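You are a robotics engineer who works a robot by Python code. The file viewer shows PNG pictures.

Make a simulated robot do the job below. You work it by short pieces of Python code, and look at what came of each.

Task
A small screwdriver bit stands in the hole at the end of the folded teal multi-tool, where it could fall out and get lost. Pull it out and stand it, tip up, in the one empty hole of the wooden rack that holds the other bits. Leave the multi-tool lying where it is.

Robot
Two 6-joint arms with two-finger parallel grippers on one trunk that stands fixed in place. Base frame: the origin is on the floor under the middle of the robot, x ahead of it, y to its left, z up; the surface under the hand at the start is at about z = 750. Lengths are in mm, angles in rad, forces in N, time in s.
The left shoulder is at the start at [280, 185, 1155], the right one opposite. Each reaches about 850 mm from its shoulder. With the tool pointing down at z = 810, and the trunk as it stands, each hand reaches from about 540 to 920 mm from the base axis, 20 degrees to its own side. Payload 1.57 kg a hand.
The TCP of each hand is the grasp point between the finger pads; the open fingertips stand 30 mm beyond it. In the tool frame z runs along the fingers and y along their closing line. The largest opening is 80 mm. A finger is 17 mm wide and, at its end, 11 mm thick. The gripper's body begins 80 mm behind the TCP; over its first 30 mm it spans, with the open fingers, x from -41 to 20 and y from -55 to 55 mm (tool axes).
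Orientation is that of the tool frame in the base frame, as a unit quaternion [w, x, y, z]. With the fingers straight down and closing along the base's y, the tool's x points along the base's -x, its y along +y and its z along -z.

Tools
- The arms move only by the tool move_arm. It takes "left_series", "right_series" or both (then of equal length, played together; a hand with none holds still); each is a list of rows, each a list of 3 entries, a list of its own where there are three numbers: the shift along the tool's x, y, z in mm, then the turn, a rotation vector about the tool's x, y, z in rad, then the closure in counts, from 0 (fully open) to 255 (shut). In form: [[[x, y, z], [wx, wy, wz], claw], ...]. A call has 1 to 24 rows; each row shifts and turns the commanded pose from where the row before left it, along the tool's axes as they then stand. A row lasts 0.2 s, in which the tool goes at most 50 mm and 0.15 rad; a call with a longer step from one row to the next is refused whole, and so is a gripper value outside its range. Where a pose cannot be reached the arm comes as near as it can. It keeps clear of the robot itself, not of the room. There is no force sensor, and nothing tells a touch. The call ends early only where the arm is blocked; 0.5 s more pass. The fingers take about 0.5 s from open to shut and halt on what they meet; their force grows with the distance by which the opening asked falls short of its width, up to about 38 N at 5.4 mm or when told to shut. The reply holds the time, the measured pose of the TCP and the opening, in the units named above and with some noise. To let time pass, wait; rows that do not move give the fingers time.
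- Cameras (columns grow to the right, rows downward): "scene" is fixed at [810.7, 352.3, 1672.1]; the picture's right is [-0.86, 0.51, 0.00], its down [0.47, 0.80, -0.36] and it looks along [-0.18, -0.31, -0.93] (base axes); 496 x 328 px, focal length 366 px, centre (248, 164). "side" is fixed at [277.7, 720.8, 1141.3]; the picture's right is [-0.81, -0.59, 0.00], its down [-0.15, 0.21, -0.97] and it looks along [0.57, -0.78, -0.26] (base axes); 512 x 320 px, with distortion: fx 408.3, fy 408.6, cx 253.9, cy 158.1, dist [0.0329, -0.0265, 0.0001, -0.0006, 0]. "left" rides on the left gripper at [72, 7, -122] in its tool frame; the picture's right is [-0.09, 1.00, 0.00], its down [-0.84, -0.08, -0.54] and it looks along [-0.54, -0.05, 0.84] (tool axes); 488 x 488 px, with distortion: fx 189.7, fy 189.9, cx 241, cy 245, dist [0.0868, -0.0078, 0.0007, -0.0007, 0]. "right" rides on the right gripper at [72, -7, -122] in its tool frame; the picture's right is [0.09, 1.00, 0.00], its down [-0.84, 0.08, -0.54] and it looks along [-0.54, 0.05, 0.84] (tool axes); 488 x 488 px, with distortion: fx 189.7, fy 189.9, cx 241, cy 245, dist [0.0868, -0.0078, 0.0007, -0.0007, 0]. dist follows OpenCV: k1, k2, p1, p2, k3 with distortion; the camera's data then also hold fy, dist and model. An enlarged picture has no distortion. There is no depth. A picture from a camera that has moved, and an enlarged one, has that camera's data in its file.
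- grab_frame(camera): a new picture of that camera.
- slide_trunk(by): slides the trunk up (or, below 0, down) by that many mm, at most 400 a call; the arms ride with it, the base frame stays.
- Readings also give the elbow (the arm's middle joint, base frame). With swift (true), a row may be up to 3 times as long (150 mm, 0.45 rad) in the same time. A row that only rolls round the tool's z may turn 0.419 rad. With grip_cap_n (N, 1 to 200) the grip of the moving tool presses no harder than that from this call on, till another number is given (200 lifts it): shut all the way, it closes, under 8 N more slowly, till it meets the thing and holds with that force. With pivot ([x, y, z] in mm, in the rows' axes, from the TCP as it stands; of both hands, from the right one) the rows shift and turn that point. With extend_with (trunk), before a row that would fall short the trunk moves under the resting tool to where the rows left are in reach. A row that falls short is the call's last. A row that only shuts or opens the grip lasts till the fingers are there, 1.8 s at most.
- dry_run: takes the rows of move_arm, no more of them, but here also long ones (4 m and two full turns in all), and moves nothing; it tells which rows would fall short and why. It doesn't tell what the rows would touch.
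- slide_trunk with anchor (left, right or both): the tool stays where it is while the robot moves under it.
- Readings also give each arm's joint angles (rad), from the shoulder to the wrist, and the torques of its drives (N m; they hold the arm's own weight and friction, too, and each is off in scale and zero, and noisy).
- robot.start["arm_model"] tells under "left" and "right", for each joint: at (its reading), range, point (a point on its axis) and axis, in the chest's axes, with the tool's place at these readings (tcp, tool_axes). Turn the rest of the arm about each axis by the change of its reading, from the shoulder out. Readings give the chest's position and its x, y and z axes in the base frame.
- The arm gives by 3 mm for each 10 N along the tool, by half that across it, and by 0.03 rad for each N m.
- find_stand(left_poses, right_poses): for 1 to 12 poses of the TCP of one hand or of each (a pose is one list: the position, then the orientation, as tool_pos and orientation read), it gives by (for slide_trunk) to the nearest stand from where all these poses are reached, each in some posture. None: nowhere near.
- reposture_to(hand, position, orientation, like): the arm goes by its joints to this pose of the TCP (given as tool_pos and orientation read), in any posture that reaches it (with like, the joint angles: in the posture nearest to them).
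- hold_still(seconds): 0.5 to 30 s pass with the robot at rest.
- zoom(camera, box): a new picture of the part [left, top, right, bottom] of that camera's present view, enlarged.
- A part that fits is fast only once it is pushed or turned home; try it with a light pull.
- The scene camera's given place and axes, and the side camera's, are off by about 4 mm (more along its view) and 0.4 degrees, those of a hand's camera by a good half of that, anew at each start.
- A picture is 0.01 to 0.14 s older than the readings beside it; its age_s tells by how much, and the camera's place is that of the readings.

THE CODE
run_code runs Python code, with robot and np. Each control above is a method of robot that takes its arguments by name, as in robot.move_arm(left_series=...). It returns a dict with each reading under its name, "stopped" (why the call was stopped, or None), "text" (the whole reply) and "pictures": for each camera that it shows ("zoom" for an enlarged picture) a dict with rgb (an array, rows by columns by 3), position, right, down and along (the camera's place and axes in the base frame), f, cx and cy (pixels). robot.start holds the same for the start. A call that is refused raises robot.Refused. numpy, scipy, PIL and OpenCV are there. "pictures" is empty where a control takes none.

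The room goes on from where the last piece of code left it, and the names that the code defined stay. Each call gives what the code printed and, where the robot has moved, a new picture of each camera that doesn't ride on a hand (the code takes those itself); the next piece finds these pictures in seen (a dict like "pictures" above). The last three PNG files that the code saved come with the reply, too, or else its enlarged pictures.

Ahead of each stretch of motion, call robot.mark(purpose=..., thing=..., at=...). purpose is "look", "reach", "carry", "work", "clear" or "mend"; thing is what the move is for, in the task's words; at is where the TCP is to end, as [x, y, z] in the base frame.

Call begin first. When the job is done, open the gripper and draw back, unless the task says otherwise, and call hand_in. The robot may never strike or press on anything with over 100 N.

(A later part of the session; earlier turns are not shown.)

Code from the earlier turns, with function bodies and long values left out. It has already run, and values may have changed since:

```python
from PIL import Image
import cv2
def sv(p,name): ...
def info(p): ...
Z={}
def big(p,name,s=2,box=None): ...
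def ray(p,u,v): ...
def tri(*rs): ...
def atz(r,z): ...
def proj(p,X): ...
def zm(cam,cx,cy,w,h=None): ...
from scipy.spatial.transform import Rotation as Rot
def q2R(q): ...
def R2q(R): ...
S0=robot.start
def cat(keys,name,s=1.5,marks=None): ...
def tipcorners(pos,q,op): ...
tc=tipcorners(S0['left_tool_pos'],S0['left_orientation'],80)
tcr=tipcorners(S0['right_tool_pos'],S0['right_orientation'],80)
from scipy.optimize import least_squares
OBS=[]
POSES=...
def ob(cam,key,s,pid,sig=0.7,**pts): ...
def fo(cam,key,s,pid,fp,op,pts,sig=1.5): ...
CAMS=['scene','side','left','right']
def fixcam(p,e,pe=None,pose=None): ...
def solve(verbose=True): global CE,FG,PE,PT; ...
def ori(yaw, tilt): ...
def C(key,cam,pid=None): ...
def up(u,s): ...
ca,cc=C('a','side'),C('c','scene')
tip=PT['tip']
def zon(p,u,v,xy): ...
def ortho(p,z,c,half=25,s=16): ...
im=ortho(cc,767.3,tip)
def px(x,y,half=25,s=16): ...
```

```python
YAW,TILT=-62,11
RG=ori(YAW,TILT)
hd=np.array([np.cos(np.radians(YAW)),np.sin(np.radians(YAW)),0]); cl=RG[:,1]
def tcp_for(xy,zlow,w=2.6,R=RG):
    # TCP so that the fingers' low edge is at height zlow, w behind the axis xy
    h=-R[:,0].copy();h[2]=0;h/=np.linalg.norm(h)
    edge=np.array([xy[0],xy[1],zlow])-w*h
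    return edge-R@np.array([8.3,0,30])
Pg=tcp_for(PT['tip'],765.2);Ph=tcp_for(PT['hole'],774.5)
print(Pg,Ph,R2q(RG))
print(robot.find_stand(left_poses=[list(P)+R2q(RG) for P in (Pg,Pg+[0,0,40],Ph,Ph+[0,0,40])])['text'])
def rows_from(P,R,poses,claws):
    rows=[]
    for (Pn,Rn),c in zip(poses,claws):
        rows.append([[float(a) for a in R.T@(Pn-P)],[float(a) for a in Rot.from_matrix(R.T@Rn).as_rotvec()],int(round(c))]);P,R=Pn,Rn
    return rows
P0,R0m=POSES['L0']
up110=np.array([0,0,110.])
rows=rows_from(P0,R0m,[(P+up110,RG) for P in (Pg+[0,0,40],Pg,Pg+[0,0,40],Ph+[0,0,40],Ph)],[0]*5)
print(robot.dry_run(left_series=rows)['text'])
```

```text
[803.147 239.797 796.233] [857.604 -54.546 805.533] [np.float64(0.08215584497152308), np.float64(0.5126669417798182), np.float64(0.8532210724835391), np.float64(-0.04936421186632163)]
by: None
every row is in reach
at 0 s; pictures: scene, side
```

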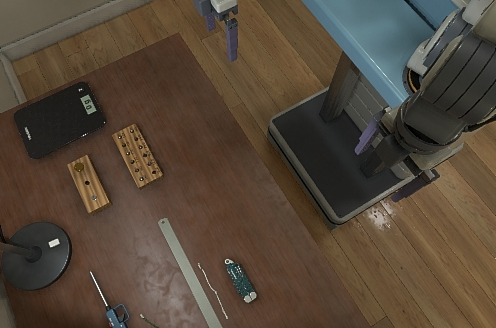

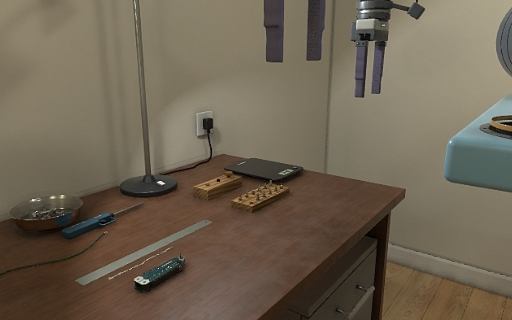

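```python
AM=S0['arm_model']['left']
def fk(q,chest):
    T=np.eye(4)
    for i in range(7):
        ax=np.array(AM['axis'][i]);
        if np.linalg.norm(ax)<.5: continue
        Rr=Rot.from_rotvec(ax/np.linalg.norm(ax)*(q[i]-AM['at'][i])).as_matrix();p=np.array(AM['point'][i])
        M=np.eye(4);M[:3,:3]=Rr;M[:3,3]=p-Rr@p;T=T@M
    return T[:3,:3]@np.array(AM['tcp'])+T[:3,3]+chest,T[:3,:3]@np.array(AM['tool_axes']).T
def ik(P,R,chest):
    def r(x):
        p,Rr=fk(x,chest);return np.r_[p-P,200*Rot.from_matrix(Rr.T@R).as_rotvec(),x[2]]
    s=least_squares(r,[0,0.9,0,1.2,0,1,0.5]);return s.x,s.cost
for yaw,tilt in ((-62,11),(-45,11),(-25,11),(-62,13),(-45,13),(-62,15)):
    R=ori(yaw,tilt);P=tcp_for(PT['hole'],774.5,R=R)
    q,c=ik(P,R,np.array([280.3,-.7,1046]))
    out=np.array([0.94,-0.34,0])
    ok=[]
    for m in (10,20,30):
        rows=rows_from(P0,R0m,[(Pg+up110,R),(P+up110+m*out,R)],[0]*2)
        ok.append('every row' in robot.dry_run(left_series=rows)['text'])
    print(yaw,tilt,q,round(c,3),ok,robot.find_stand(left_poses=[list(P)+R2q(R),list(P+[0,0,20])+R2q(R)])['text'])
```

```text
-62 11 [-0.346  1.197  0.     0.866  0.159  0.941 -0.821] 0.0 [True, True, True] by: None
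-45 11 [-0.364  1.166  0.     0.934  0.102  0.869 -0.481] 0.0 [True, True, True] by: -100.0
-25 11 [-0.389  1.151  0.     0.966  0.012  0.833 -0.055] 0.0 [True, True, True] by: -100.0
-62 13 [-0.336  1.171 -0.     0.929  0.199  0.884 -0.86 ] 0.0 [True, True, True] by: -100.0
-45 13 [-0.358  1.136 -0.     1.004  0.131  0.798 -0.509] 0.0 [True, True, True] by: -100.0
-62 15 [-0.326  1.148 -0.     0.986  0.243  0.83  -0.905] 0.0 [True, True, True] by: -100.0
at 0 s; pictures: scene, side
```

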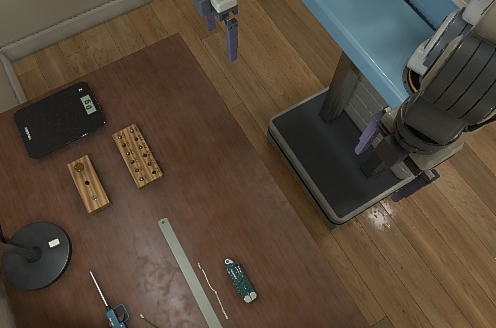

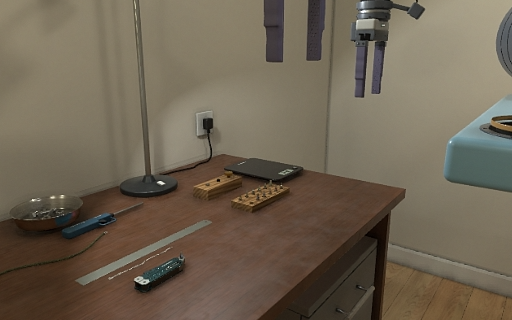

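```python
def cnt(op): return 255*(1-op/80)
def rd(r):
    return np.array(r['left_tool_pos']),q2R(r['left_orientation'])
CMD={}
def play(poses,claws,**kw):
    rows=rows_from(CMD['P'],CMD['R'],poses,claws)
    r=robot.move_arm(left_series=rows,**kw)
    CMD['P'],CMD['R'],CMD['c']=poses[-1][0].copy(),poses[-1][1].copy(),claws[-1]
    P,R=rd(r)
    print('stopped',r['stopped'],'P',P,'err',P-CMD['P'],'rot err deg',np.degrees(Rot.from_matrix(R@CMD['R'].T).as_rotvec()),'open',r['left_opening'])
    return r
def ease(t): return t*t*(3-2*t)
def slerp(Ra,Rb,s): return Ra@Rot.from_rotvec(s*Rot.from_matrix(Ra.T@Rb).as_rotvec()).as_matrix()
def bez(ps,s):
    ps=[np.array(p,float) for p in ps]
    while len(ps)>1: ps=[a+(b-a)*s for a,b in zip(ps,ps[1:])]
    return ps[0]
Phov=tcp_for(PT['tip'],792)
robot.mark(purpose='reach',thing='screwdriver bit',at=[float(a) for a in Phov])
r=robot.slide_trunk(by=-110);print(r['text'])
CMD['P'],CMD['R']=rd(r);CMD['c']=0
Pa,Ra=CMD['P'].copy(),CMD['R'].copy()
N=14
ss=[ease((i+1)/N) for i in range(N)]
ctrl=[Pa,Phov+[-30,5,110],Phov]
poses=[(bez(ctrl,s),slerp(Ra,RG,s)) for s in ss]
claws=[cnt(18)*s for s in ss]
rows=rows_from(Pa,Ra,poses,claws)
print(max(np.linalg.norm(x[0]) for x in rows),max(np.linalg.norm(x[1]) for x in rows))
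print(robot.dry_run(left_series=rows)['text'])
```

```text
clock: 2.0
left_tool_pos: [537.5, 288.0, 1049.6]
left_orientation: [0.0, 0.0, 1.0, 0.0]
left_opening: 80.1
left_joint angles: [0.382, -0.101, 0.0, 2.154, 0.0, 1.087, -0.382]
left_joint torques: [-0.27, -6.37, 0.05, -3.61, -0.05, 0.06, -0.03]
left_elbow: [281.0, 185.8, 1378.5]
right_tool_pos: [599.4, -115.9, 968.6]
right_orientation: [0.0, 0.001, 1.0, 0.0]
right_opening: 79.9
right_joint angles: [-0.213, 0.161, 0.0, 2.157, 0.0, 0.824, 0.213]
right_joint torques: [-0.94, -7.8, -0.82, -4.15, 0.09, -0.06, -0.14]
right_elbow: [368.3, -165.6, 1366.5]
trunk travel left (down, up): [-640.0, 350.0]
chest position: [280.6, 1.0, 1048.1]
chest axes: [[1.0, 0.0, -0.0001], [0.0, 1.0, 0.0], [0.0001, 0.0, 1.0]]
41.457404423923016 0.11677146292115556
every row is in reach
at 2 s; pictures: scene, side
```

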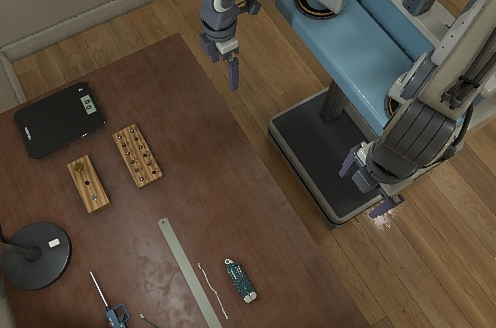

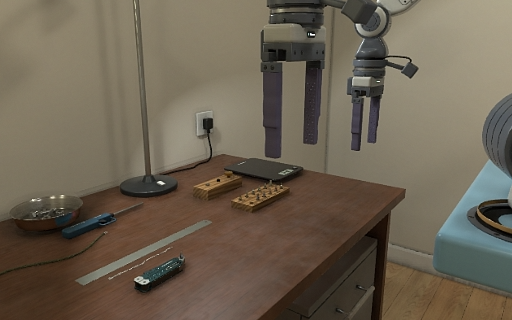

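```python
r=play(poses,claws)
def snap(pid,pts,lw=60):
    # hand-camera zoom round a world point, with averaged pose
    g=robot.grab_frame(camera='left');return g
g=robot.grab_frame(camera='left');print(g.keys());L1=g['pictures']['left'];print(info(L1));big(L1,'L1.png',1.6)
print(r['text'])
def uvd(p,X):
    v=np.array(X)-p['position'];c=np.array([v@p['right'],v@p['down'],v@p['along']])
    if 'dist' in p:
        K=np.array([[p['f'],0,p['cx']],[0,p['fy'],p['cy']],[0,0,1]])
        return cv2.projectPoints(c[None],np.zeros(3),np.zeros(3),K,np.array(p['dist'],float))[0].ravel()
    return proj(p,X)
u=uvd(L1,PT['tip']);print(u)
Z['L1']=zm('left',u[0],u[1],70);big(Z['L1'],'L1z.png')
Z['S1']=robot.zoom(camera='side',box=[145,232,217,277])['pictures']['zoom'];big(Z['S1'],'S1.png')
print(info(Z['L1']))
```

```text
stopped None P [803.  239.8 822.8] err [-0.147  0.003 -0.233] rot err deg [0.102 0.103 0.108] open 18.0
dict_keys(['stopped', 'text', 'taken', 'pictures'])
{'position': array([764.3, 323.6, 929.7]), 'right': array([0.921, 0.389, 0.018]), 'down': array([ 0.271, -0.673,  0.688]), 'along': array([ 0.28 , -0.629, -0.725]), 'f': 189.7, 'cx': 241.0, 'cy': 245.0, 'fy': 189.9, 'dist': array([ 0.087, -0.008,  0.001, -0.001,  0.   ]), 'model': 'radial', 'age_s': 0.073}
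clock: 5.3
left_tool_pos: [803.0, 239.8, 822.8]
left_orientation: [0.081, 0.512, 0.854, -0.049]
left_opening: 18.0
left_joint angles: [0.18, 0.899, 0.0, 1.456, 0.265, 0.747, -1.454]
left_joint torques: [-0.46, -22.07, 0.01, -3.38, 0.06, 0.09, -0.01]
left_elbow: [556.7, 233.8, 1223.7]
right_tool_pos: [599.4, -115.9, 968.3]
right_orientation: [0.0, 0.001, 1.0, 0.0]
right_opening: 79.9
right_joint angles: [-0.213, 0.162, 0.0, 2.157, 0.0, 0.822, 0.213]
right_joint torques: [-0.71, -7.89, -0.58, -4.7, 0.08, 0.08, -0.07]
right_elbow: [368.3, -165.6, 1366.5]
left joints allow a turn about the tool's z of: [1.571, -4.363]
trunk travel left (down, up): [-640.0, 350.0]
chest position: [280.6, 1.0, 1048.0]
chest axes: [[1.0, 0.0, -0.0001], [0.0, 1.0, 0.0], [0.0001, 0.0, 1.0]]
[241.559 203.859]
{'position': array([764.3, 323.6, 929.7]), 'right': array([0.921, 0.389, 0.018]), 'down': array([ 0.271, -0.673,  0.688]), 'along': array([ 0.28 , -0.629, -0.725]), 'f': 1327.0, 'cx': 243.9, 'cy': 533.8, 'age_s': 0.073}
at 5 s; pictures: scene, side, L1.png, L1z.png, S1.png
```

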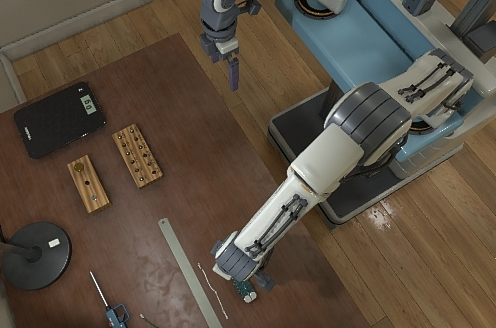

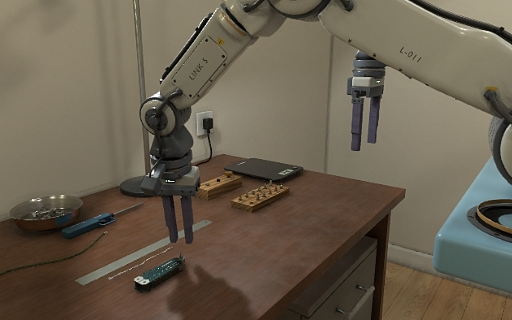

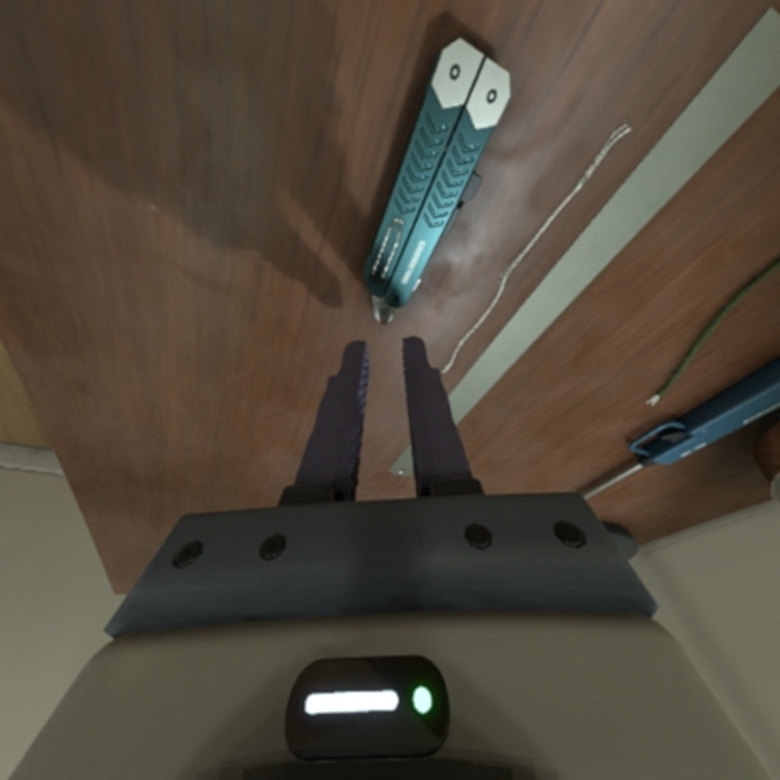

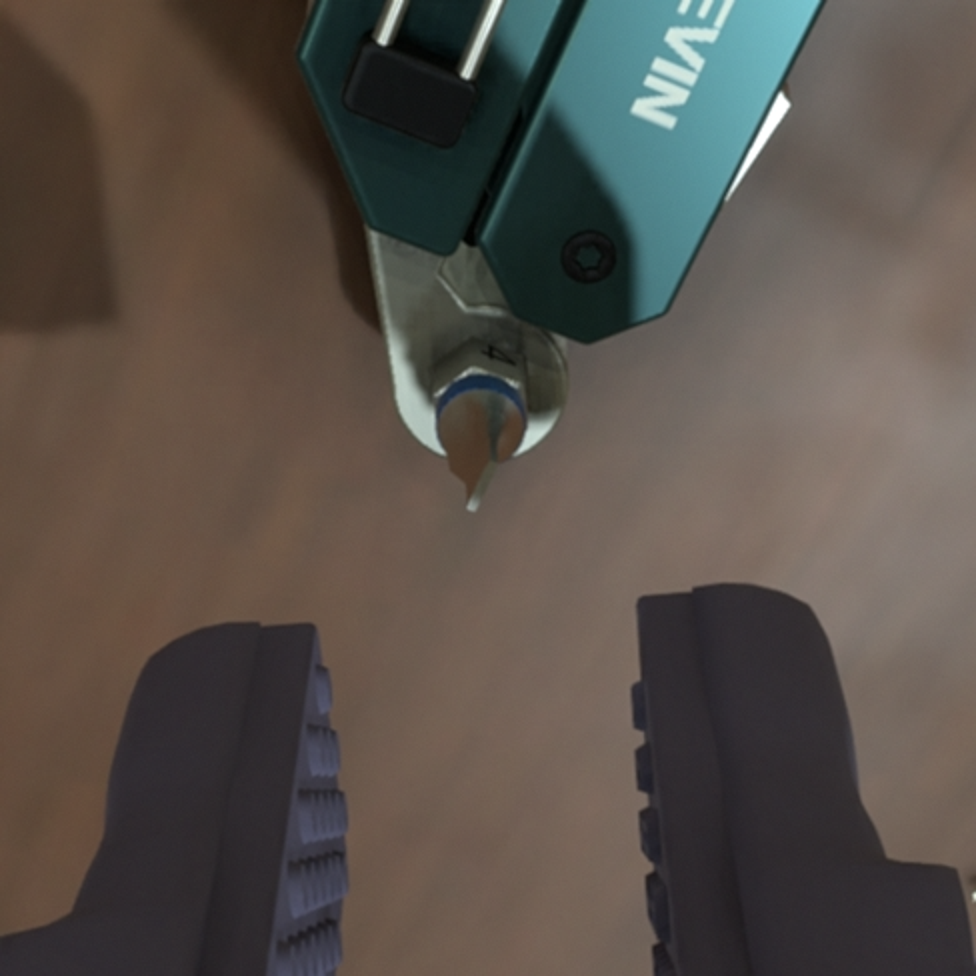

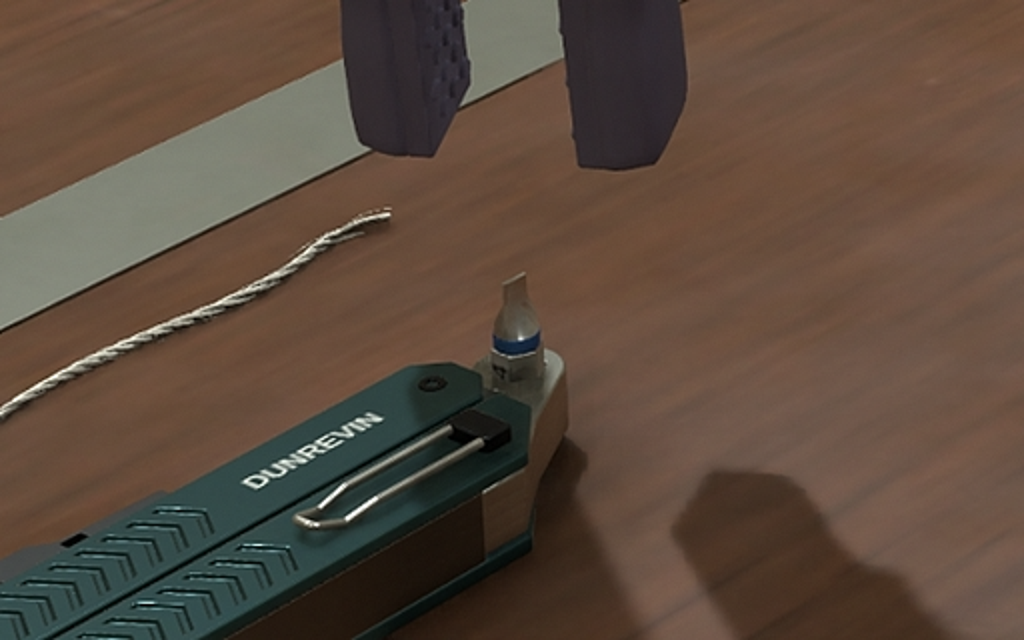

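```python
POSES['L1']=rd(r)
POSES['R1']=(np.array(r['right_tool_pos']),q2R(r['right_orientation']))
R1=robot.grab_frame(camera='right')['pictures']['right']
u=uvd(R1,PT['tip']+[0,0,5]);print(u)
Z['R1']=zm('right',u[0]+8,u[1],60);big(Z['R1'],'R1z.png')
Z['L1b']=zm('left',295,52,70);big(Z['L1b'],'L1b.png')
u=uvd(R1,PT['hole']+[18,-60,0]);print(u)
Z['R1r']=zm('right',u[0],u[1],100);big(Z['R1r'],'R1r.png')
```

```text
[398.636 288.384]
[231.033 294.881]
at 5 s; pictures: R1z.png, L1b.png, R1r.png
```

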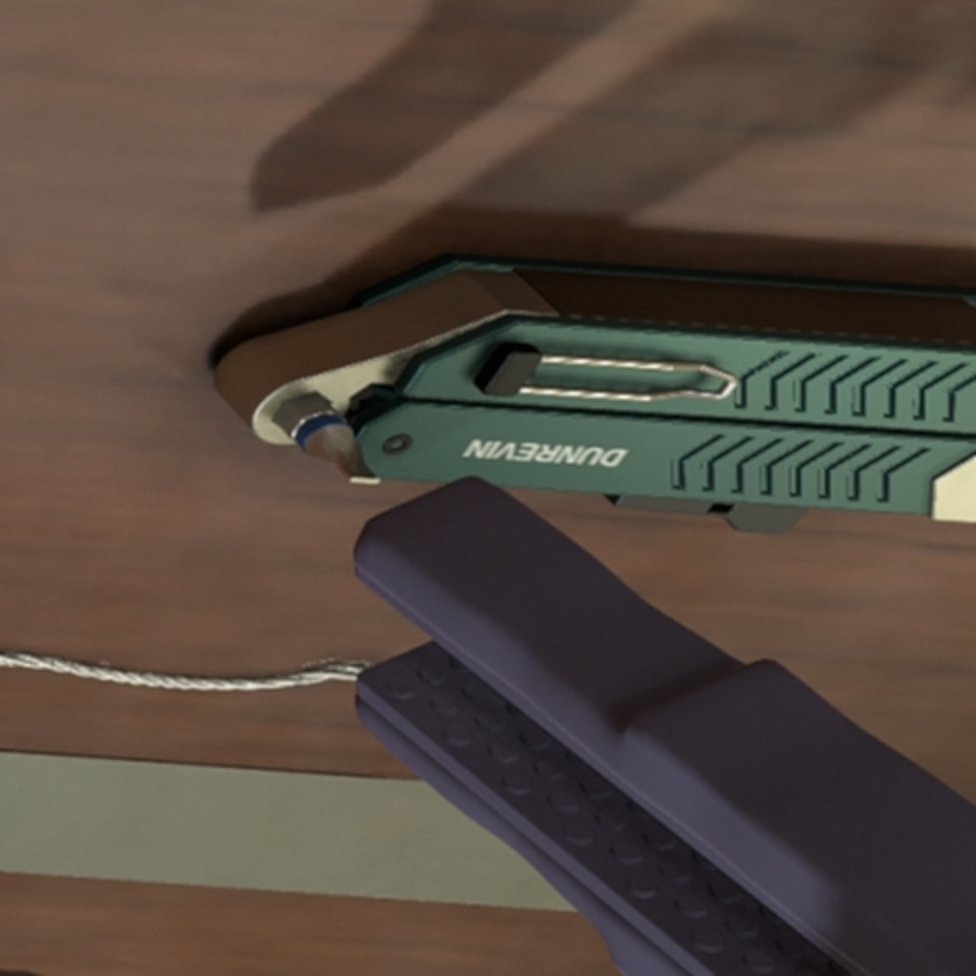

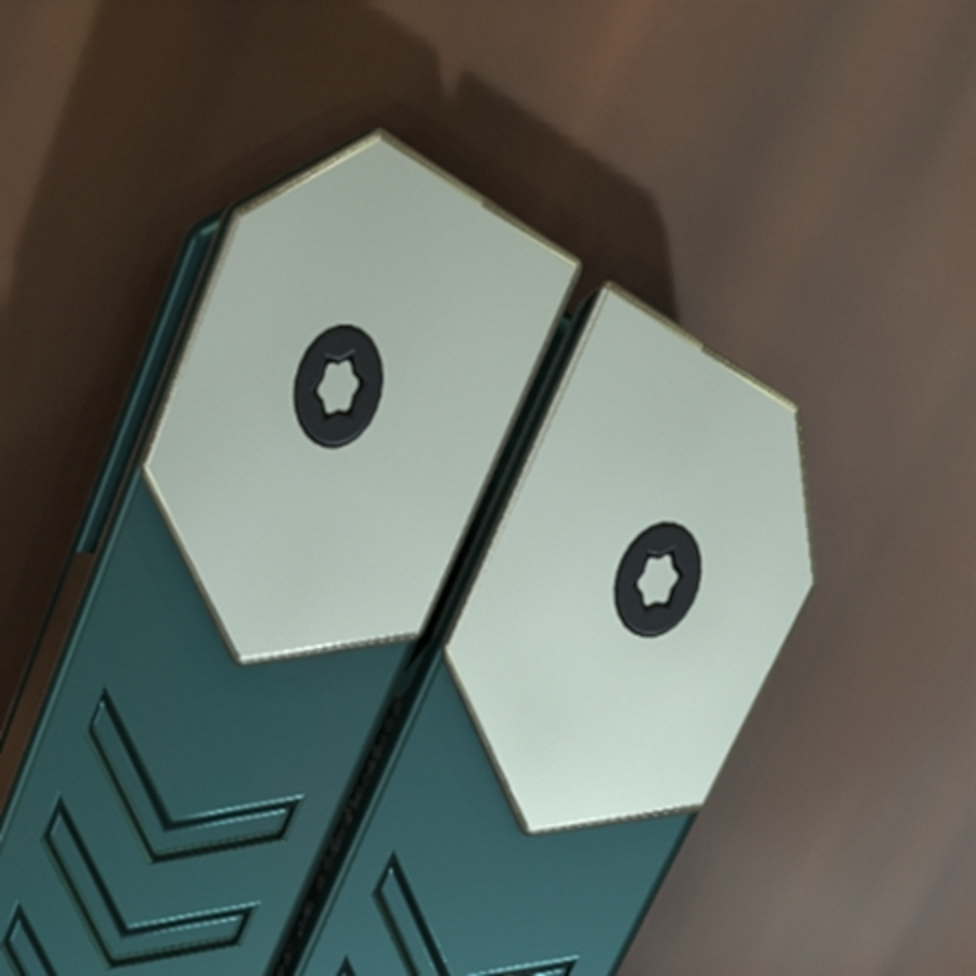

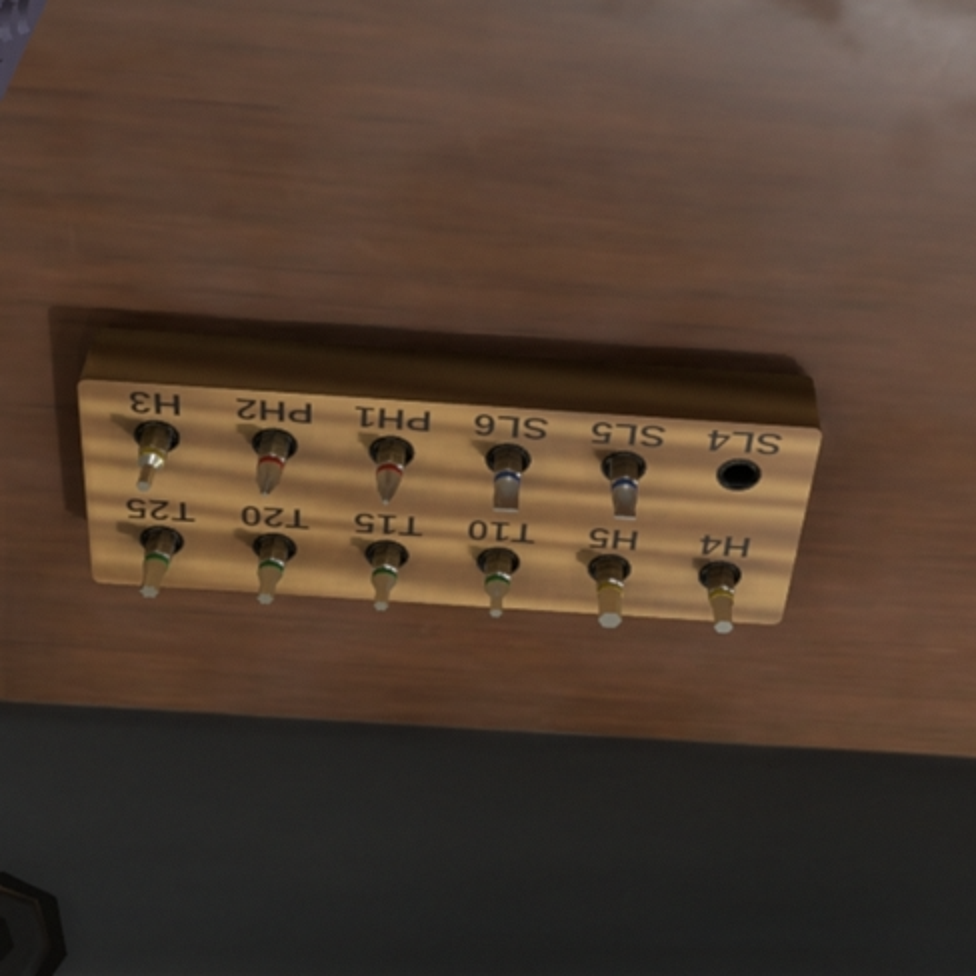

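```python
ob('left','L1',2,'L1',tip=(483,486),scr=(588,257))
ob('left','L1b',2,'L1',sig=1.5,pA=(658,580),pB=(338,386))
ob('right','R1',2,'R1',tip=(364,480),scr=(397,444))
ob('side','S1',2,None,tip=(514,277),scr=(432,384),str0=(390,213))
ob('right','R1r',2,'R1',hole=(739,474),H4=(723,627),H5=(610,620),T10=(495,612),T15=(381,605),T20=(265,598),T25=(149,592),H3=(144,486))
fo('left','L1',2,'L1','L1',18,{(1,-1):(317,623),(1,1):(636,597)},1.0)
fo('side','S1',2,None,'L1',18,{(1,1):(433,158),(1,-1):(577,167),(-1,1):(471,83)},1.0)
fo('right','R1',2,'R1','L1',18,{(-1,1):(356,674),(-1,-1):(354,573)},2.0)
solve()
cL=C('L1','left','L1')
zt=PT['scr'][2]-0.3
P1=POSES['L1'][0]+PE['L1'][:3]
for n,(u,v) in dict(c1=(587,344),c2=(667,314),c3=(512,315)).items():
    X=atz(ray(cL,up(u,2),up(v,2)),zt);d=X-PT['tip'];print(n,X,'w',d@hd,'d',d@cl)
for n,(u,v) in dict(b0=(471,510),b1=(494,463)).items():
    print(n,atz(ray(cL,up(u,2),up(v,2)),PT['tip'][2]))
ca=C('a','side')
for n,(u,v) in dict(tip=(495,147),ringtop=(499.5,220),ringbot=(499.5,237),hextop=(500,245),base=(501,270)).items():
    print(n,zon(ca,up(u,2),up(v,2),PT['tip'][:2]))
```

```text
cost 119.97165526638433 n 77 fg [-0.613  0.329 -0.008]
scene [-1.094 -1.415  1.378] [0.1   0.007 0.075]
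side [-2.89  -0.146 -1.251] [ 0.156 -0.134 -0.18 ]
left [ 0.873 -0.483 -0.488] [ 0.167 -0.001 -0.266]
right [ 0.06  -2.094  1.274] [ 0.062 -0.175 -0.092]
L0 [ 0.099  0.106 -0.08 ] [0.006 0.029 0.028]
L1 [ 0.111 -0.044  0.191] [ 0.016 -0.014  0.053]
R0 [ 0.019 -0.236 -0.105] [-0.058 -0.034 -0.071]
R1 [-0.261  0.171 -0.01 ] [0.02  0.037 0.075]
H3 [ 857.811 -195.164  784.524] [0.876 1.113 0.851]
H4 [893.808 -55.422 784.076] [0.678 0.703 0.677]
H5 [893.969 -83.478 784.045] [0.713 0.767 0.704]
T10 [ 893.72  -111.397  784.077] [0.749 0.836 0.733]
T15 [ 893.721 -139.241  784.308] [0.848 0.938 0.786]
T20 [ 893.617 -167.292  784.457] [0.897 1.027 0.823]
T25 [ 893.765 -195.159  784.616] [0.95  1.126 0.864]
hole [857.811 -55.516 768.186] [0.627 0.709 0.677]
pA [805.291 338.419 764.631] [0.411 0.415 0.573]
pB [789.057 338.056 764.802] [0.404 0.41  0.567]
rul1 [885.339 390.678 750.94 ] [0.758 0.703 0.928]
rul2 [911.108 390.787 751.612] [0.809 0.726 0.958]
scr [805.607 252.545 763.858] [0.367 0.366 0.505]
str0 [865.745 205.419 750.604] [0.5   0.461 0.595]
tip [803.329 239.514 774.378] [0.36  0.361 0.493]
  big left ('F', 'L0', 1, -1, 80) L0 [-3.051  5.917]
  big left ('F', 'L0', -1, -1, 80) L0 [-2.765  3.3  ]
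  big left ('F', 'L0', 1, 1, 80) L0 [-4.513  5.817]
  big left ('F', 'L0', -1, 1, 80) L0 [-3.577  1.186]
  big left ('F', 'L1', 1, -1, 18) L1 [ 3.269 -3.534]
  big left ('F', 'L1', 1, 1, 18) L1 [ 3.507 -3.808]
c1 [808.215 246.478 763.558] w -3.855022138672966 d 7.583696633298104
c2 [812.312 250.608 763.558] w -5.578910010956415 d 13.140189814294521
c3 [802.608 246.471 763.558] w -6.481211333745676 d 2.630093009880172
b0 [803.275 237.439 774.378]
b1 [803.293 241.32  774.378]
tip [803.402 239.593 774.282]
ringtop [803.335 239.52  766.445]
ringbot [803.387 239.577 764.624]
hextop [803.379 239.568 763.761]
base [803.391 239.581 761.069]
at 5 s; pictures: none, as the robot has not moved
```

```python
def intool(p,pose):
    P,R=pose;B=np.array([p['right'],p['down'],p['along']])
    return R.T@(p['position']-P),B@R
for k,pid in (('L_f1','L0'),('L_f2','L0'),('L1','L1'),('L1b','L1')):
    print(k,*intool(Z[k],POSES[pid]),sep='\n')
def fcorner(key,pid,s,u,v):
    p=Z[key];o,d=ray(p,up(u,s),up(v,s));P,R=POSES[pid]
    o=R.T@(o-P);d=R.T@d
    return o+d*(30-o[2])/d[2]
print(fcorner('L_f1','L0',1.5,457,241),fcorner('L_f2','L0',1.5,988-732,219))
print(fcorner('L_f1','L0',1.5,504,443),fcorner('L_f2','L0',1.5,976-732,437))
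print(fcorner('L1','L1',2,317,623),fcorner('L1','L1',2,636,597))
for i in range(4):
    g=robot.grab_frame(camera='left')['pictures']['left'];print(g['position'],g['along'],g['right'])
print(g['position'].dtype, repr(g['along']), [float(x) for x in g['along']])
```

```text
L_f1
[  72.2    6.8 -121.6]
[[-0.092  0.996  0.   ]
 [-0.837 -0.077 -0.542]
 [-0.54  -0.05   0.84 ]]
L_f2
[  72.2    6.8 -121.6]
[[-0.092  0.996  0.   ]
 [-0.837 -0.077 -0.542]
 [-0.54  -0.05   0.84 ]]
L1
[  70.353    5.265 -122.354]
[[-0.093  0.996 -0.001]
 [-0.838 -0.079 -0.54 ]
 [-0.538 -0.049  0.842]]
L1b
[  70.353    5.265 -122.354]
[[-0.093  0.996 -0.001]
 [-0.838 -0.079 -0.54 ]
 [-0.538 -0.049  0.842]]
[  8.318 -40.704  30.   ] [ 7.837 40.89  30.   ]
[ -7.985 -40.939  30.   ] [-8.957 40.728 30.   ]
[  6.453 -11.122  30.   ] [ 6.328  8.54  30.   ]
[764.3 323.6 929.7] [ 0.28  -0.629 -0.725] [0.921 0.389 0.018]
[764.3 323.6 929.7] [ 0.28  -0.629 -0.725] [0.921 0.389 0.018]
[764.3 323.6 929.7] [ 0.28  -0.629 -0.725] [0.921 0.389 0.018]
[764.3 323.6 929.7] [ 0.28  -0.629 -0.725] [0.921 0.389 0.018]
float64 array([ 0.28 , -0.629, -0.725]) [0.2796, -0.6291, -0.7254]
at 5 s; pictures: none, as the robot has not moved
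```

```python
def orth(B):
    U,_,Vt=np.linalg.svd(B);return U@Vt
def camB(p): return orth(np.array([p['right'],p['down'],p['along']]).T)
READ=dict(POSES)
MOUNT={}
for cam,key,pid in (('left','L_f1','L0'),('right','R_rack','R0')):
    P,R=READ[pid];MOUNT[cam]=(R.T@(Z[key]['position']-P),R.T@camB(Z[key]))
print(MOUNT)
def pose_from(p,cam):
    t,B=MOUNT[cam];R=camB(p)@B.T;return p['position']-R@t,R
POSES['L1']=pose_from(Z['L1'],'left');POSES['R1']=pose_from(Z['R1'],'right')
for k in('L1','R1'): print(k,POSES[k][0]-READ[k][0],np.degrees(Rot.from_matrix(POSES[k][1]@READ[k][1].T).as_rotvec()))
import inspect
SIGP=np.array([1.2,1.2,1.2,.002,.002,.002])
def solve(verbose=True):
    global CE,PE,PT,FG
    names=sorted({o[3] for o in OBS if isinstance(o[3],str)});pids=sorted(POSES)
    x0=[np.zeros(24+6*len(pids)+3)]
    for n in names:
        rs=[ray(o[1],*o[2]) for o in OBS if o[3]==n]
        x0.append(tri(*rs)[0] if len(rs)>1 else atz(rs[0],765))
    x0=np.concatenate(x0)
    def un(x):
        ce={c:x[6*i:6*i+6] for i,c in enumerate(CAMS)};k=24
        pe={c:x[k+6*i:k+6*i+6] for i,c in enumerate(pids)};k+=6*len(pids)
        fg=x[k:k+3];k+=3
        return ce,pe,fg,{n:x[k+3*i:k+3*i+3] for i,n in enumerate(names)}
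    def res(x):
        ce,pe,fg,pt=un(x);r=[];cache={}
        for cam,p,uv,n,pid,sig in OBS:
            if id(p) not in cache: cache[id(p)]=fixcam(p,ce[cam],pe[pid] if pid else None,POSES.get(pid))
            q=cache[id(p)]
            if isinstance(n,str): X=pt[n]
            else:
                _,fp,sx,sy,op=n;P,R=POSES[fp]
                X=P+pe[fp][:3]+Rot.from_rotvec(pe[fp][3:]).as_matrix()@R@np.array([sx*(8.5+fg[0]),sy*(op/2+0.5+fg[1]),30+fg[2]])
            r.append((proj(q,X)-uv)/sig)
        for c in CAMS:
            k=1 if c in('scene','side') else 0.55
            r.append(ce[c]/(k*np.array([3,3,5,.005,.005,.005])))
        for c in pids: r.append(pe[c]/SIGP)
        r.append(fg/np.array([.4,.5,.3]))
        return np.concatenate(r)
    s=least_squares(res,x0,x_scale='jac')
    CE,PE,FG,PT=un(s.x)
    Cv=np.linalg.pinv(s.jac.T@s.jac);sd=un(np.sqrt(np.diag(Cv)))[3]
    if verbose:
        print('cost',s.cost,'n',len(OBS),'fg',FG)
        for c in CAMS: print(c,CE[c][:3],np.degrees(CE[c][3:]))
        for c in pids: print(c,PE[c][:3],np.degrees(PE[c][3:]))
        for n in names: print(n,PT[n],sd[n])
        r=s.fun[:2*len(OBS)].reshape(-1,2)
        for o,rr in zip(OBS,r):
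            if np.abs(rr).max()>2: print('  big',o[0],o[3],o[4],rr)
solve()
def true(pid): return POSES[pid][0]+PE[pid][:3],Rot.from_rotvec(PE[pid][3:]).as_matrix()@POSES[pid][1]
for k in POSES: print(k,'true-read',true(k)[0]-READ[k][0])
cL=C('L1','left','L1')
zt=PT['scr'][2]-0.3
for n,(u,v) in dict(c1=(587,344),c2=(667,314),c3=(512,315)).items():
    X=atz(ray(cL,up(u,2),up(v,2)),zt);d=X-PT['tip'];print(n,X,'w',d@hd,'d',d@cl)
ca=C('a','side')
for n,(u,v) in dict(tip=(495,147),ringtop=(499.5,220),ringbot=(499.5,237),hextop=(500,245),base=(501,270)).items():
    print(n,zon(ca,up(u,2),up(v,2),PT['tip'][:2]))
```

```text
{'left': (array([  72.2,    6.8, -121.6]), array([[-0.092, -0.837, -0.54 ],
       [ 0.996, -0.077, -0.05 ],
       [ 0.   , -0.542,  0.84 ]])), 'right': (array([  72.787,   -6.546, -120.6  ]), array([[ 0.095, -0.837, -0.539],
       [ 0.995,  0.079,  0.053],
       [-0.002, -0.542,  0.841]]))}
L1 [-0.562 -1.847  0.807] [ 0.191 -0.006 -0.005]
R1 [ 0.968 -0.889  1.661] [-0.118  0.021 -0.11 ]
cost 15.765230731497711 n 77 fg [-0.258  0.274 -0.026]
scene [-1.063 -1.292  1.583] [ 0.123 -0.021  0.101]
side [-2.3   -0.44   0.287] [ 0.179 -0.149  0.004]
left [-0.221  0.008  0.14 ] [ 0.068  0.109 -0.283]
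right [-0.421 -0.878  1.041] [ 0.065 -0.108 -0.039]
L0 [-0.284 -0.167 -0.159] [-0.004  0.056  0.007]
L1 [0.872 0.732 0.88 ] [-0.008 -0.012  0.056]
R0 [-0.23  -0.658 -0.556] [-0.052 -0.023 -0.058]
R1 [-0.708  0.184 -0.218] [-0.002  0.046  0.055]
H3 [ 857.973 -195.266  785.13 ] [1.288 1.518 1.269]
H4 [893.901 -55.636 784.977] [1.142 1.132 1.132]
H5 [894.06  -83.679 784.906] [1.169 1.191 1.154]
T10 [ 893.809 -111.585  784.9  ] [1.198 1.257 1.178]
T15 [ 893.78  -139.384  785.097] [1.282 1.351 1.225]
T20 [ 893.674 -167.406  785.201] [1.329 1.441 1.261]
T25 [ 893.818 -195.244  785.316] [1.381 1.542 1.301]
hole [857.964 -55.71  769.06 ] [1.087 1.131 1.133]
pA [805.453 337.83  766.11 ] [0.96  0.943 1.164]
pB [789.286 337.452 766.249] [0.943 0.937 1.153]
rul1 [885.457 390.073 752.45 ] [1.288 1.176 1.469]
rul2 [911.23  390.218 753.082] [1.355 1.203 1.495]
scr [805.912 252.165 765.127] [0.918 0.889 1.077]
str0 [865.857 205.113 752.098] [1.043 0.948 1.168]
tip [803.642 239.146 775.583] [0.906 0.879 1.051]
L0 true-read [-0.284 -0.167 -0.159]
R0 true-read [-0.23  -0.658 -0.556]
L1 true-read [ 0.31  -1.115  1.687]
R1 true-read [ 0.26  -0.705  1.442]
c1 [808.544 246.214 764.827] w -3.9396475509571736 d 7.645919368403604
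c2 [812.62  250.337 764.827] w -5.6660439830701845 d 13.181300318729768
c3 [802.953 246.203 764.827] w -6.5545356918899405 d 2.7048794584517823
tip [803.642 239.145 775.562]
ringtop [803.591 239.09  767.743]
ringbot [803.646 239.15  765.927]
hextop [803.64  239.144 765.067]
base [803.658 239.163 762.38 ]
at 5 s; pictures: none, as the robot has not moved
```

```python
Pt,Rt=true('L1')
Pdes=tcp_for(PT['tip'],763.1,w=2.7,R=Rt)
d=Pdes-Pt;print(d)
Pa=CMD['P'].copy()
robot.mark(purpose='reach',thing='screwdriver bit',at=[float(a) for a in Pa+d])
N=5
r=play([(Pa+d*ease((i+1)/N),RG) for i in range(N)],[cnt(18)]*N)
READ['L2']=rd(r)
Z['L2']=zm('left',241,212,56);big(Z['L2'],'L2z.png')
POSES['L2']=pose_from(Z['L2'],'left');print(POSES['L2'][0]-POSES['L1'][0])
Z['S2']=robot.zoom(camera='side',box=[156,244,208,277])['pictures']['zoom'];big(Z['S2'],'S2.png')
Z['R2']=zm('right',400,288,50);big(Z['R2'],'R2z.png')
```

```text
[  0.248   0.551 -30.367]
stopped None P [803.  240.9 792.4] err [-0.395  0.552 -0.265] rot err deg [ 0.288 -0.009  0.225] open 18.0
[ -0.706   0.563 -28.508]
at 7 s; pictures: scene, side, L2z.png, S2.png, R2z.png
```

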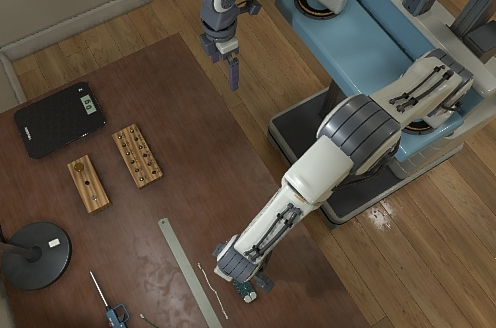

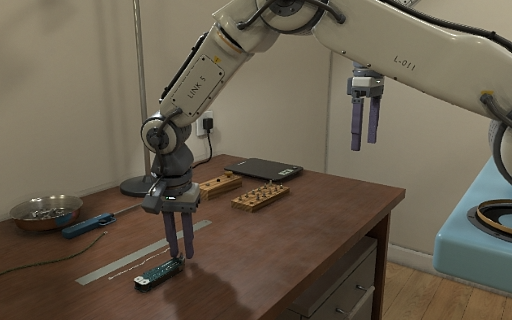

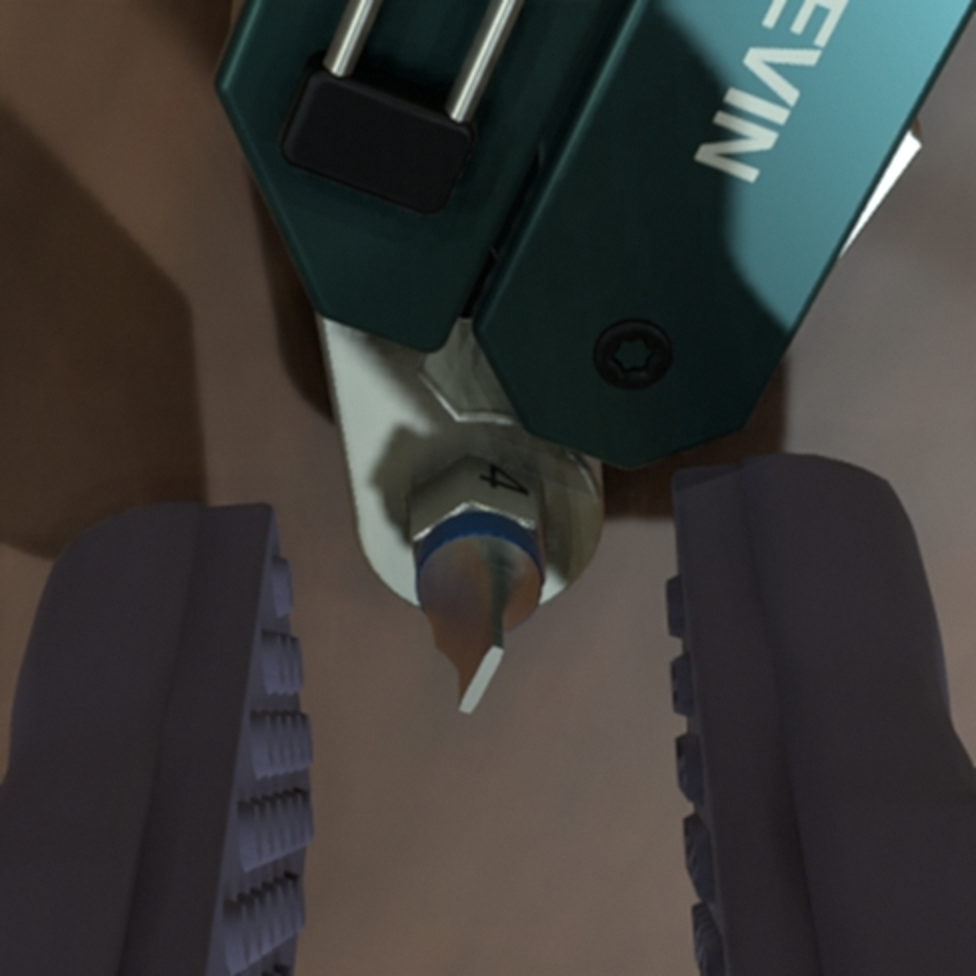

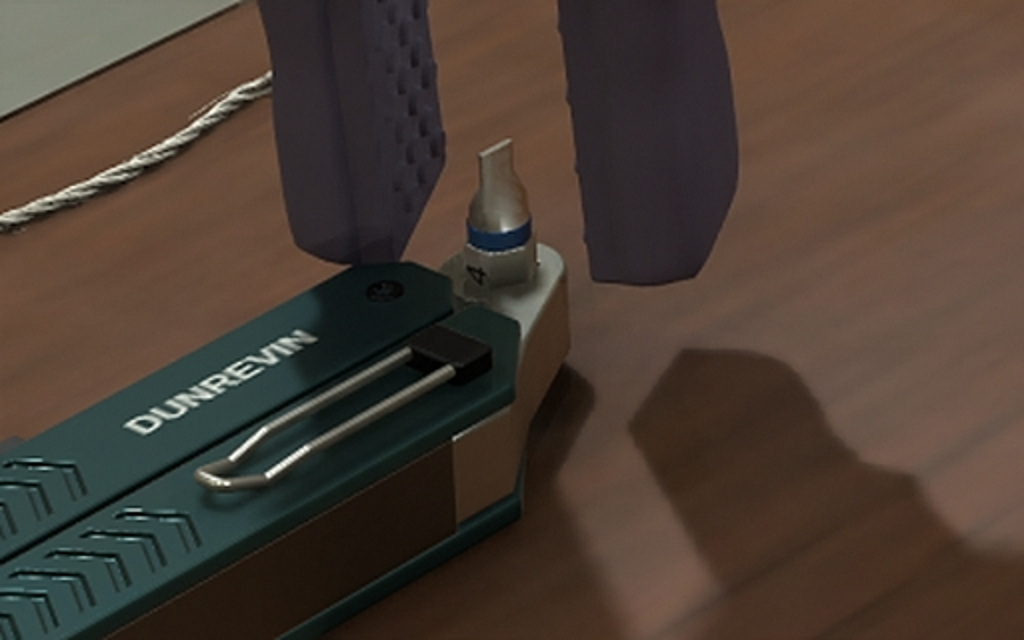

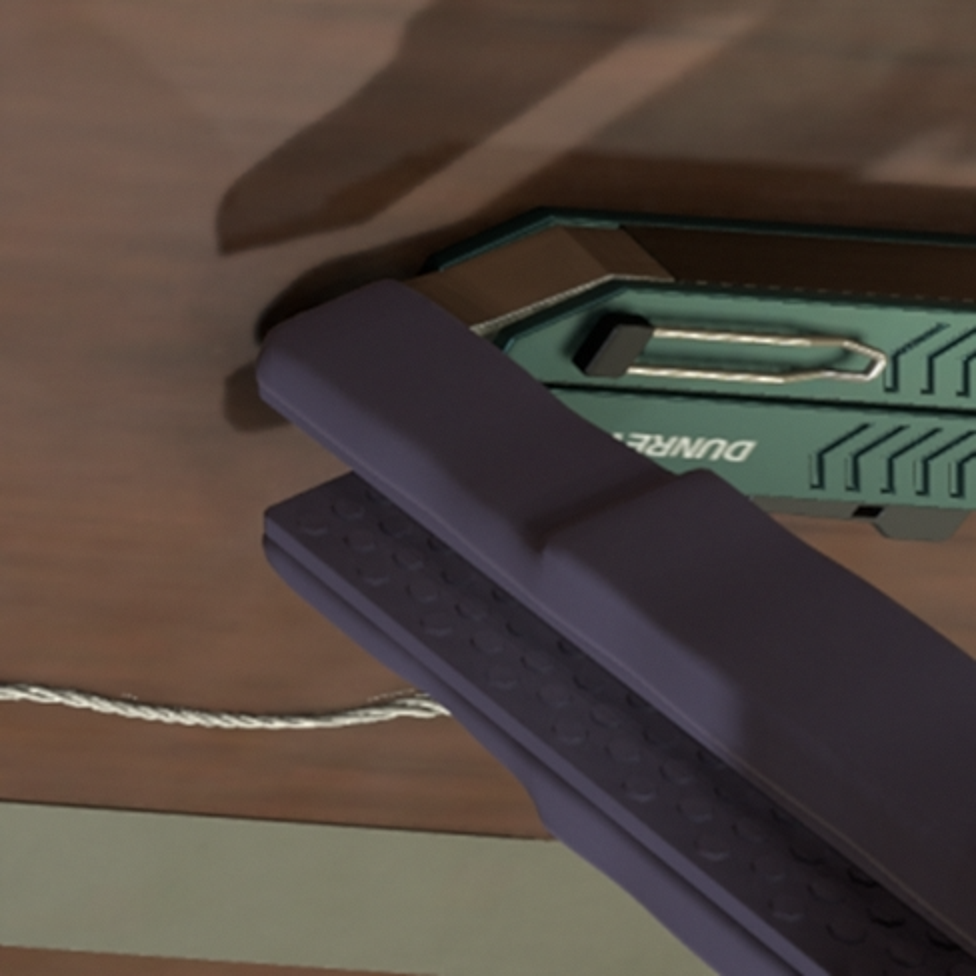

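```python
print(r['left_joint torques'],r['left_joint angles'])
ob('left','L2',2,'L2',tip=(481,680),scr=(633,355))
fo('left','L2',2,'L2','L2',18,{(1,-1):(273,503),(1,1):(671,471)},1.0)
fo('side','S2',2,None,'L2',18,{(1,1):(399,263),(1,-1):(591,281),(-1,1):(446,163)},1.0)
ob('side','S2',2,None,tip=(495,147),scr=(384,291))
print(pose_from(Z['R2'],'right')[0]-POSES['R1'][0])
fo('right','R2',2,'R1','L2',18,{(-1,1):(264,512),(-1,-1):(260,401)},2.0)
solve()
def edge(pid):
    P,R=true(pid);e=P+R@np.array([8.25,0,30]);d=e-PT['tip']
    print(pid,'low edge',e,'w',d@hd,'d',d@cl,'below tip',-d[2],'rot',np.degrees(Rot.from_matrix(R@RG.T).as_rotvec()),'true-read',P-READ[pid][0])
edge('L1');edge('L2')
```

```text
[-0.25, -22.34, 0.0, -2.85, 0.2, 0.03, -0.07] [0.182, 0.96, 0.0, 1.449, 0.283, 0.693, -1.477]
[-0.     0.004  0.   ]
cost 22.52038856728328 n 88 fg [-0.317  0.25  -0.03 ]
scene [-0.932 -1.389  2.199] [ 0.143 -0.008  0.105]
side [-2.245 -0.462  1.079] [ 0.184 -0.125 -0.006]
left [-0.111  0.035  0.307] [ 0.074  0.082 -0.295]
right [-0.292 -0.979  0.989] [ 0.071 -0.109 -0.037]
L0 [-0.437 -0.273 -0.264] [-0.004  0.059 -0.001]
L1 [0.282 0.485 1.179] [-0.012 -0.009  0.057]
L2 [ 1.169  0.492 -0.287] [0.006 0.016 0.025]
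R0 [-0.427 -0.676 -0.528] [-0.053 -0.02  -0.063]
R1 [-0.925  0.118 -0.117] [-0.003  0.047  0.059]
H3 [ 857.295 -195.147  785.479] [1.162 1.391 1.153]
H4 [893.202 -55.647 785.308] [0.98  0.989 0.97 ]
H5 [893.356 -83.664 785.241] [1.013 1.051 1.   ]
T10 [ 893.102 -111.545  785.238] [1.047 1.119 1.031]
T15 [ 893.068 -139.318  785.439] [1.139 1.217 1.086]
T20 [ 892.957 -167.314  785.547] [1.191 1.309 1.13 ]
T25 [ 893.095 -195.126  785.667] [1.248 1.412 1.177]
hole [857.296 -55.717 769.415] [0.929 0.989 0.968]
pA [804.882 337.458 766.479] [0.765 0.768 0.911]
pB [788.736 337.084 766.62 ] [0.752 0.764 0.903]
rul1 [884.754 389.585 752.858] [1.084 1.011 1.236]
rul2 [910.494 389.725 753.485] [1.146 1.037 1.267]
scr [805.349 251.88  765.494] [0.723 0.718 0.832]
str0 [865.199 204.863 752.475] [0.84  0.782 0.922]
tip [803.049 238.887 775.926] [0.715 0.71  0.814]
L1 low edge [801.552 240.683 793.776] w -2.2887186614346446 d -0.47882487322987327 below tip -17.849836109145144 rot [0.281 0.088 0.16 ] true-read [-0.28  -1.362  1.986]
L2 low edge [801.679 241.248 763.802] w -2.7277297979307495 d -0.10061304637874487 below tip 12.123209916265182 rot [0.271 0.188 0.15 ] true-read [-0.099 -1.892  2.411]
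at 7 s; pictures: none, as the robot has not moved
```

```python
Pn=CMD['P']+[0,0,-0.4]
robot.mark(purpose='reach',thing='screwdriver bit',at=[float(a) for a in Pn])
r=play([(Pn,RG),(Pn,RG)],[cnt(12),255],grip_cap_n=14)
READ['L3']=rd(r)
Z['L3']=zm('left',241,212,56);big(Z['L3'],'L3z.png')
Z['S3']=robot.zoom(camera='side',box=[156,244,208,277])['pictures']['zoom'];big(Z['S3'],'S3.png')
print(r['left_joint torques'])
```

```text
stopped None P [803.  240.8 792.3] err [-0.395  0.452  0.035] rot err deg [0.19  0.05  0.215] open 5.6
[-0.08, -22.01, -0.01, -3.2, 0.1, 0.14, -0.01]
at 8 s; pictures: scene, side, L3z.png, S3.png
```

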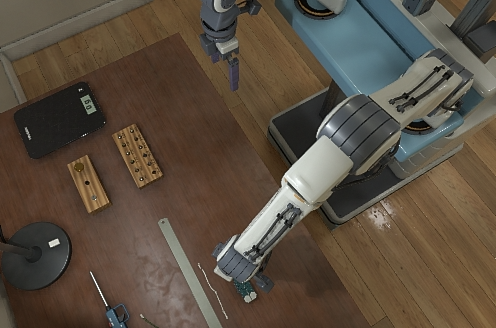

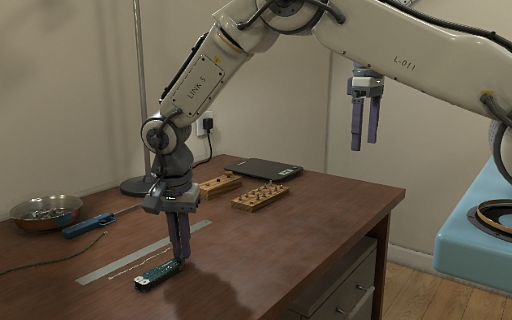

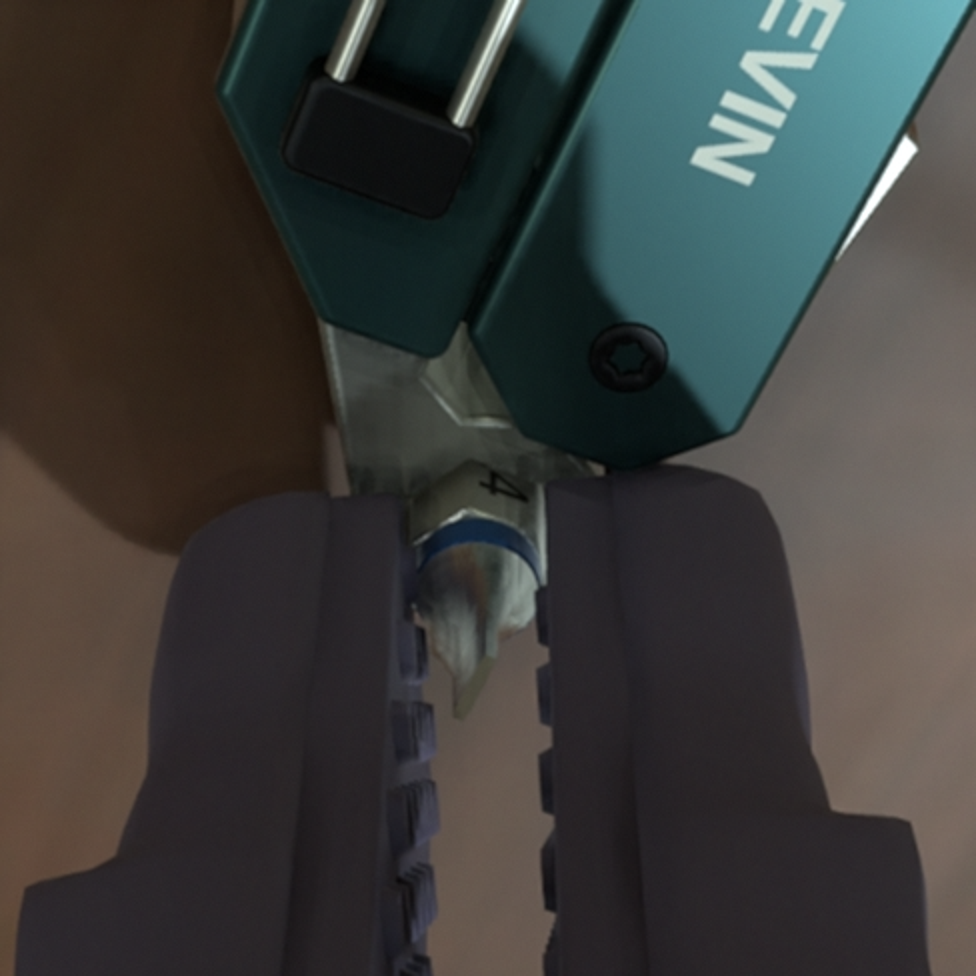

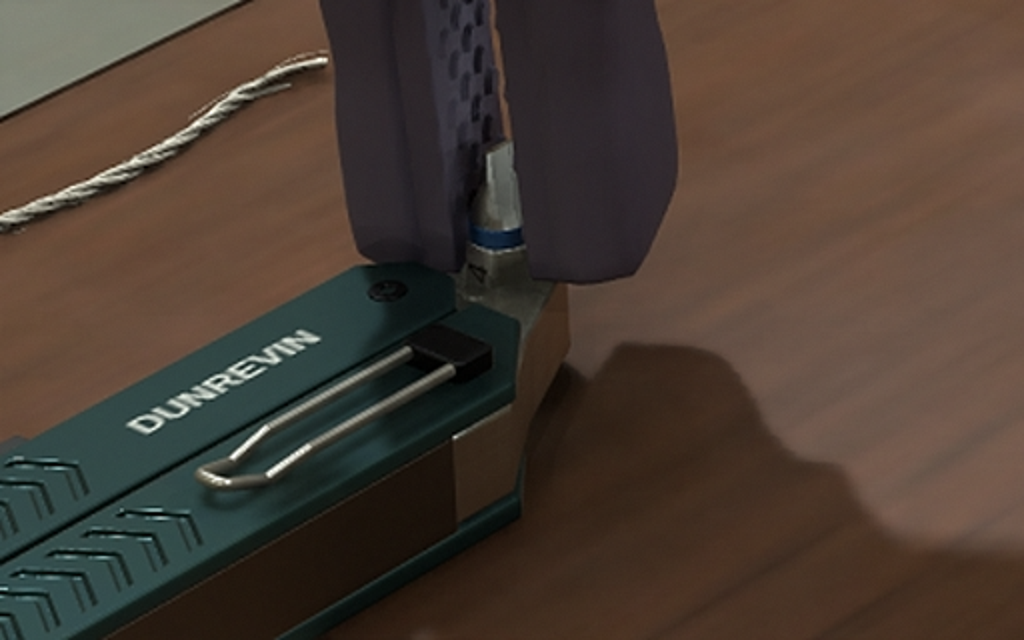

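```python
Pa=CMD['P'].copy();d=np.array([0,0,6.])
robot.mark(purpose='work',thing='screwdriver bit',at=[float(a) for a in Pa+d])
N=4
r=play([(Pa+d*ease((i+1)/N),RG) for i in range(N)],[255]*N)
READ['L4']=rd(r)
Z['L4']=zm('left',241,212,56);big(Z['L4'],'L4z.png')
Z['S4']=robot.zoom(camera='side',box=[156,244,208,277])['pictures']['zoom'];big(Z['S4'],'S4.png')
print(r['left_joint torques'])
```

```text
stopped None P [802.8 241.3 797.6] err [-0.595  0.952 -0.665] rot err deg [0.19  0.05  0.215] open 5.6
[-0.21, -23.66, 0.04, -3.16, 0.1, 0.17, -0.01]
at 9 s; pictures: scene, side, L4z.png, S4.png
```

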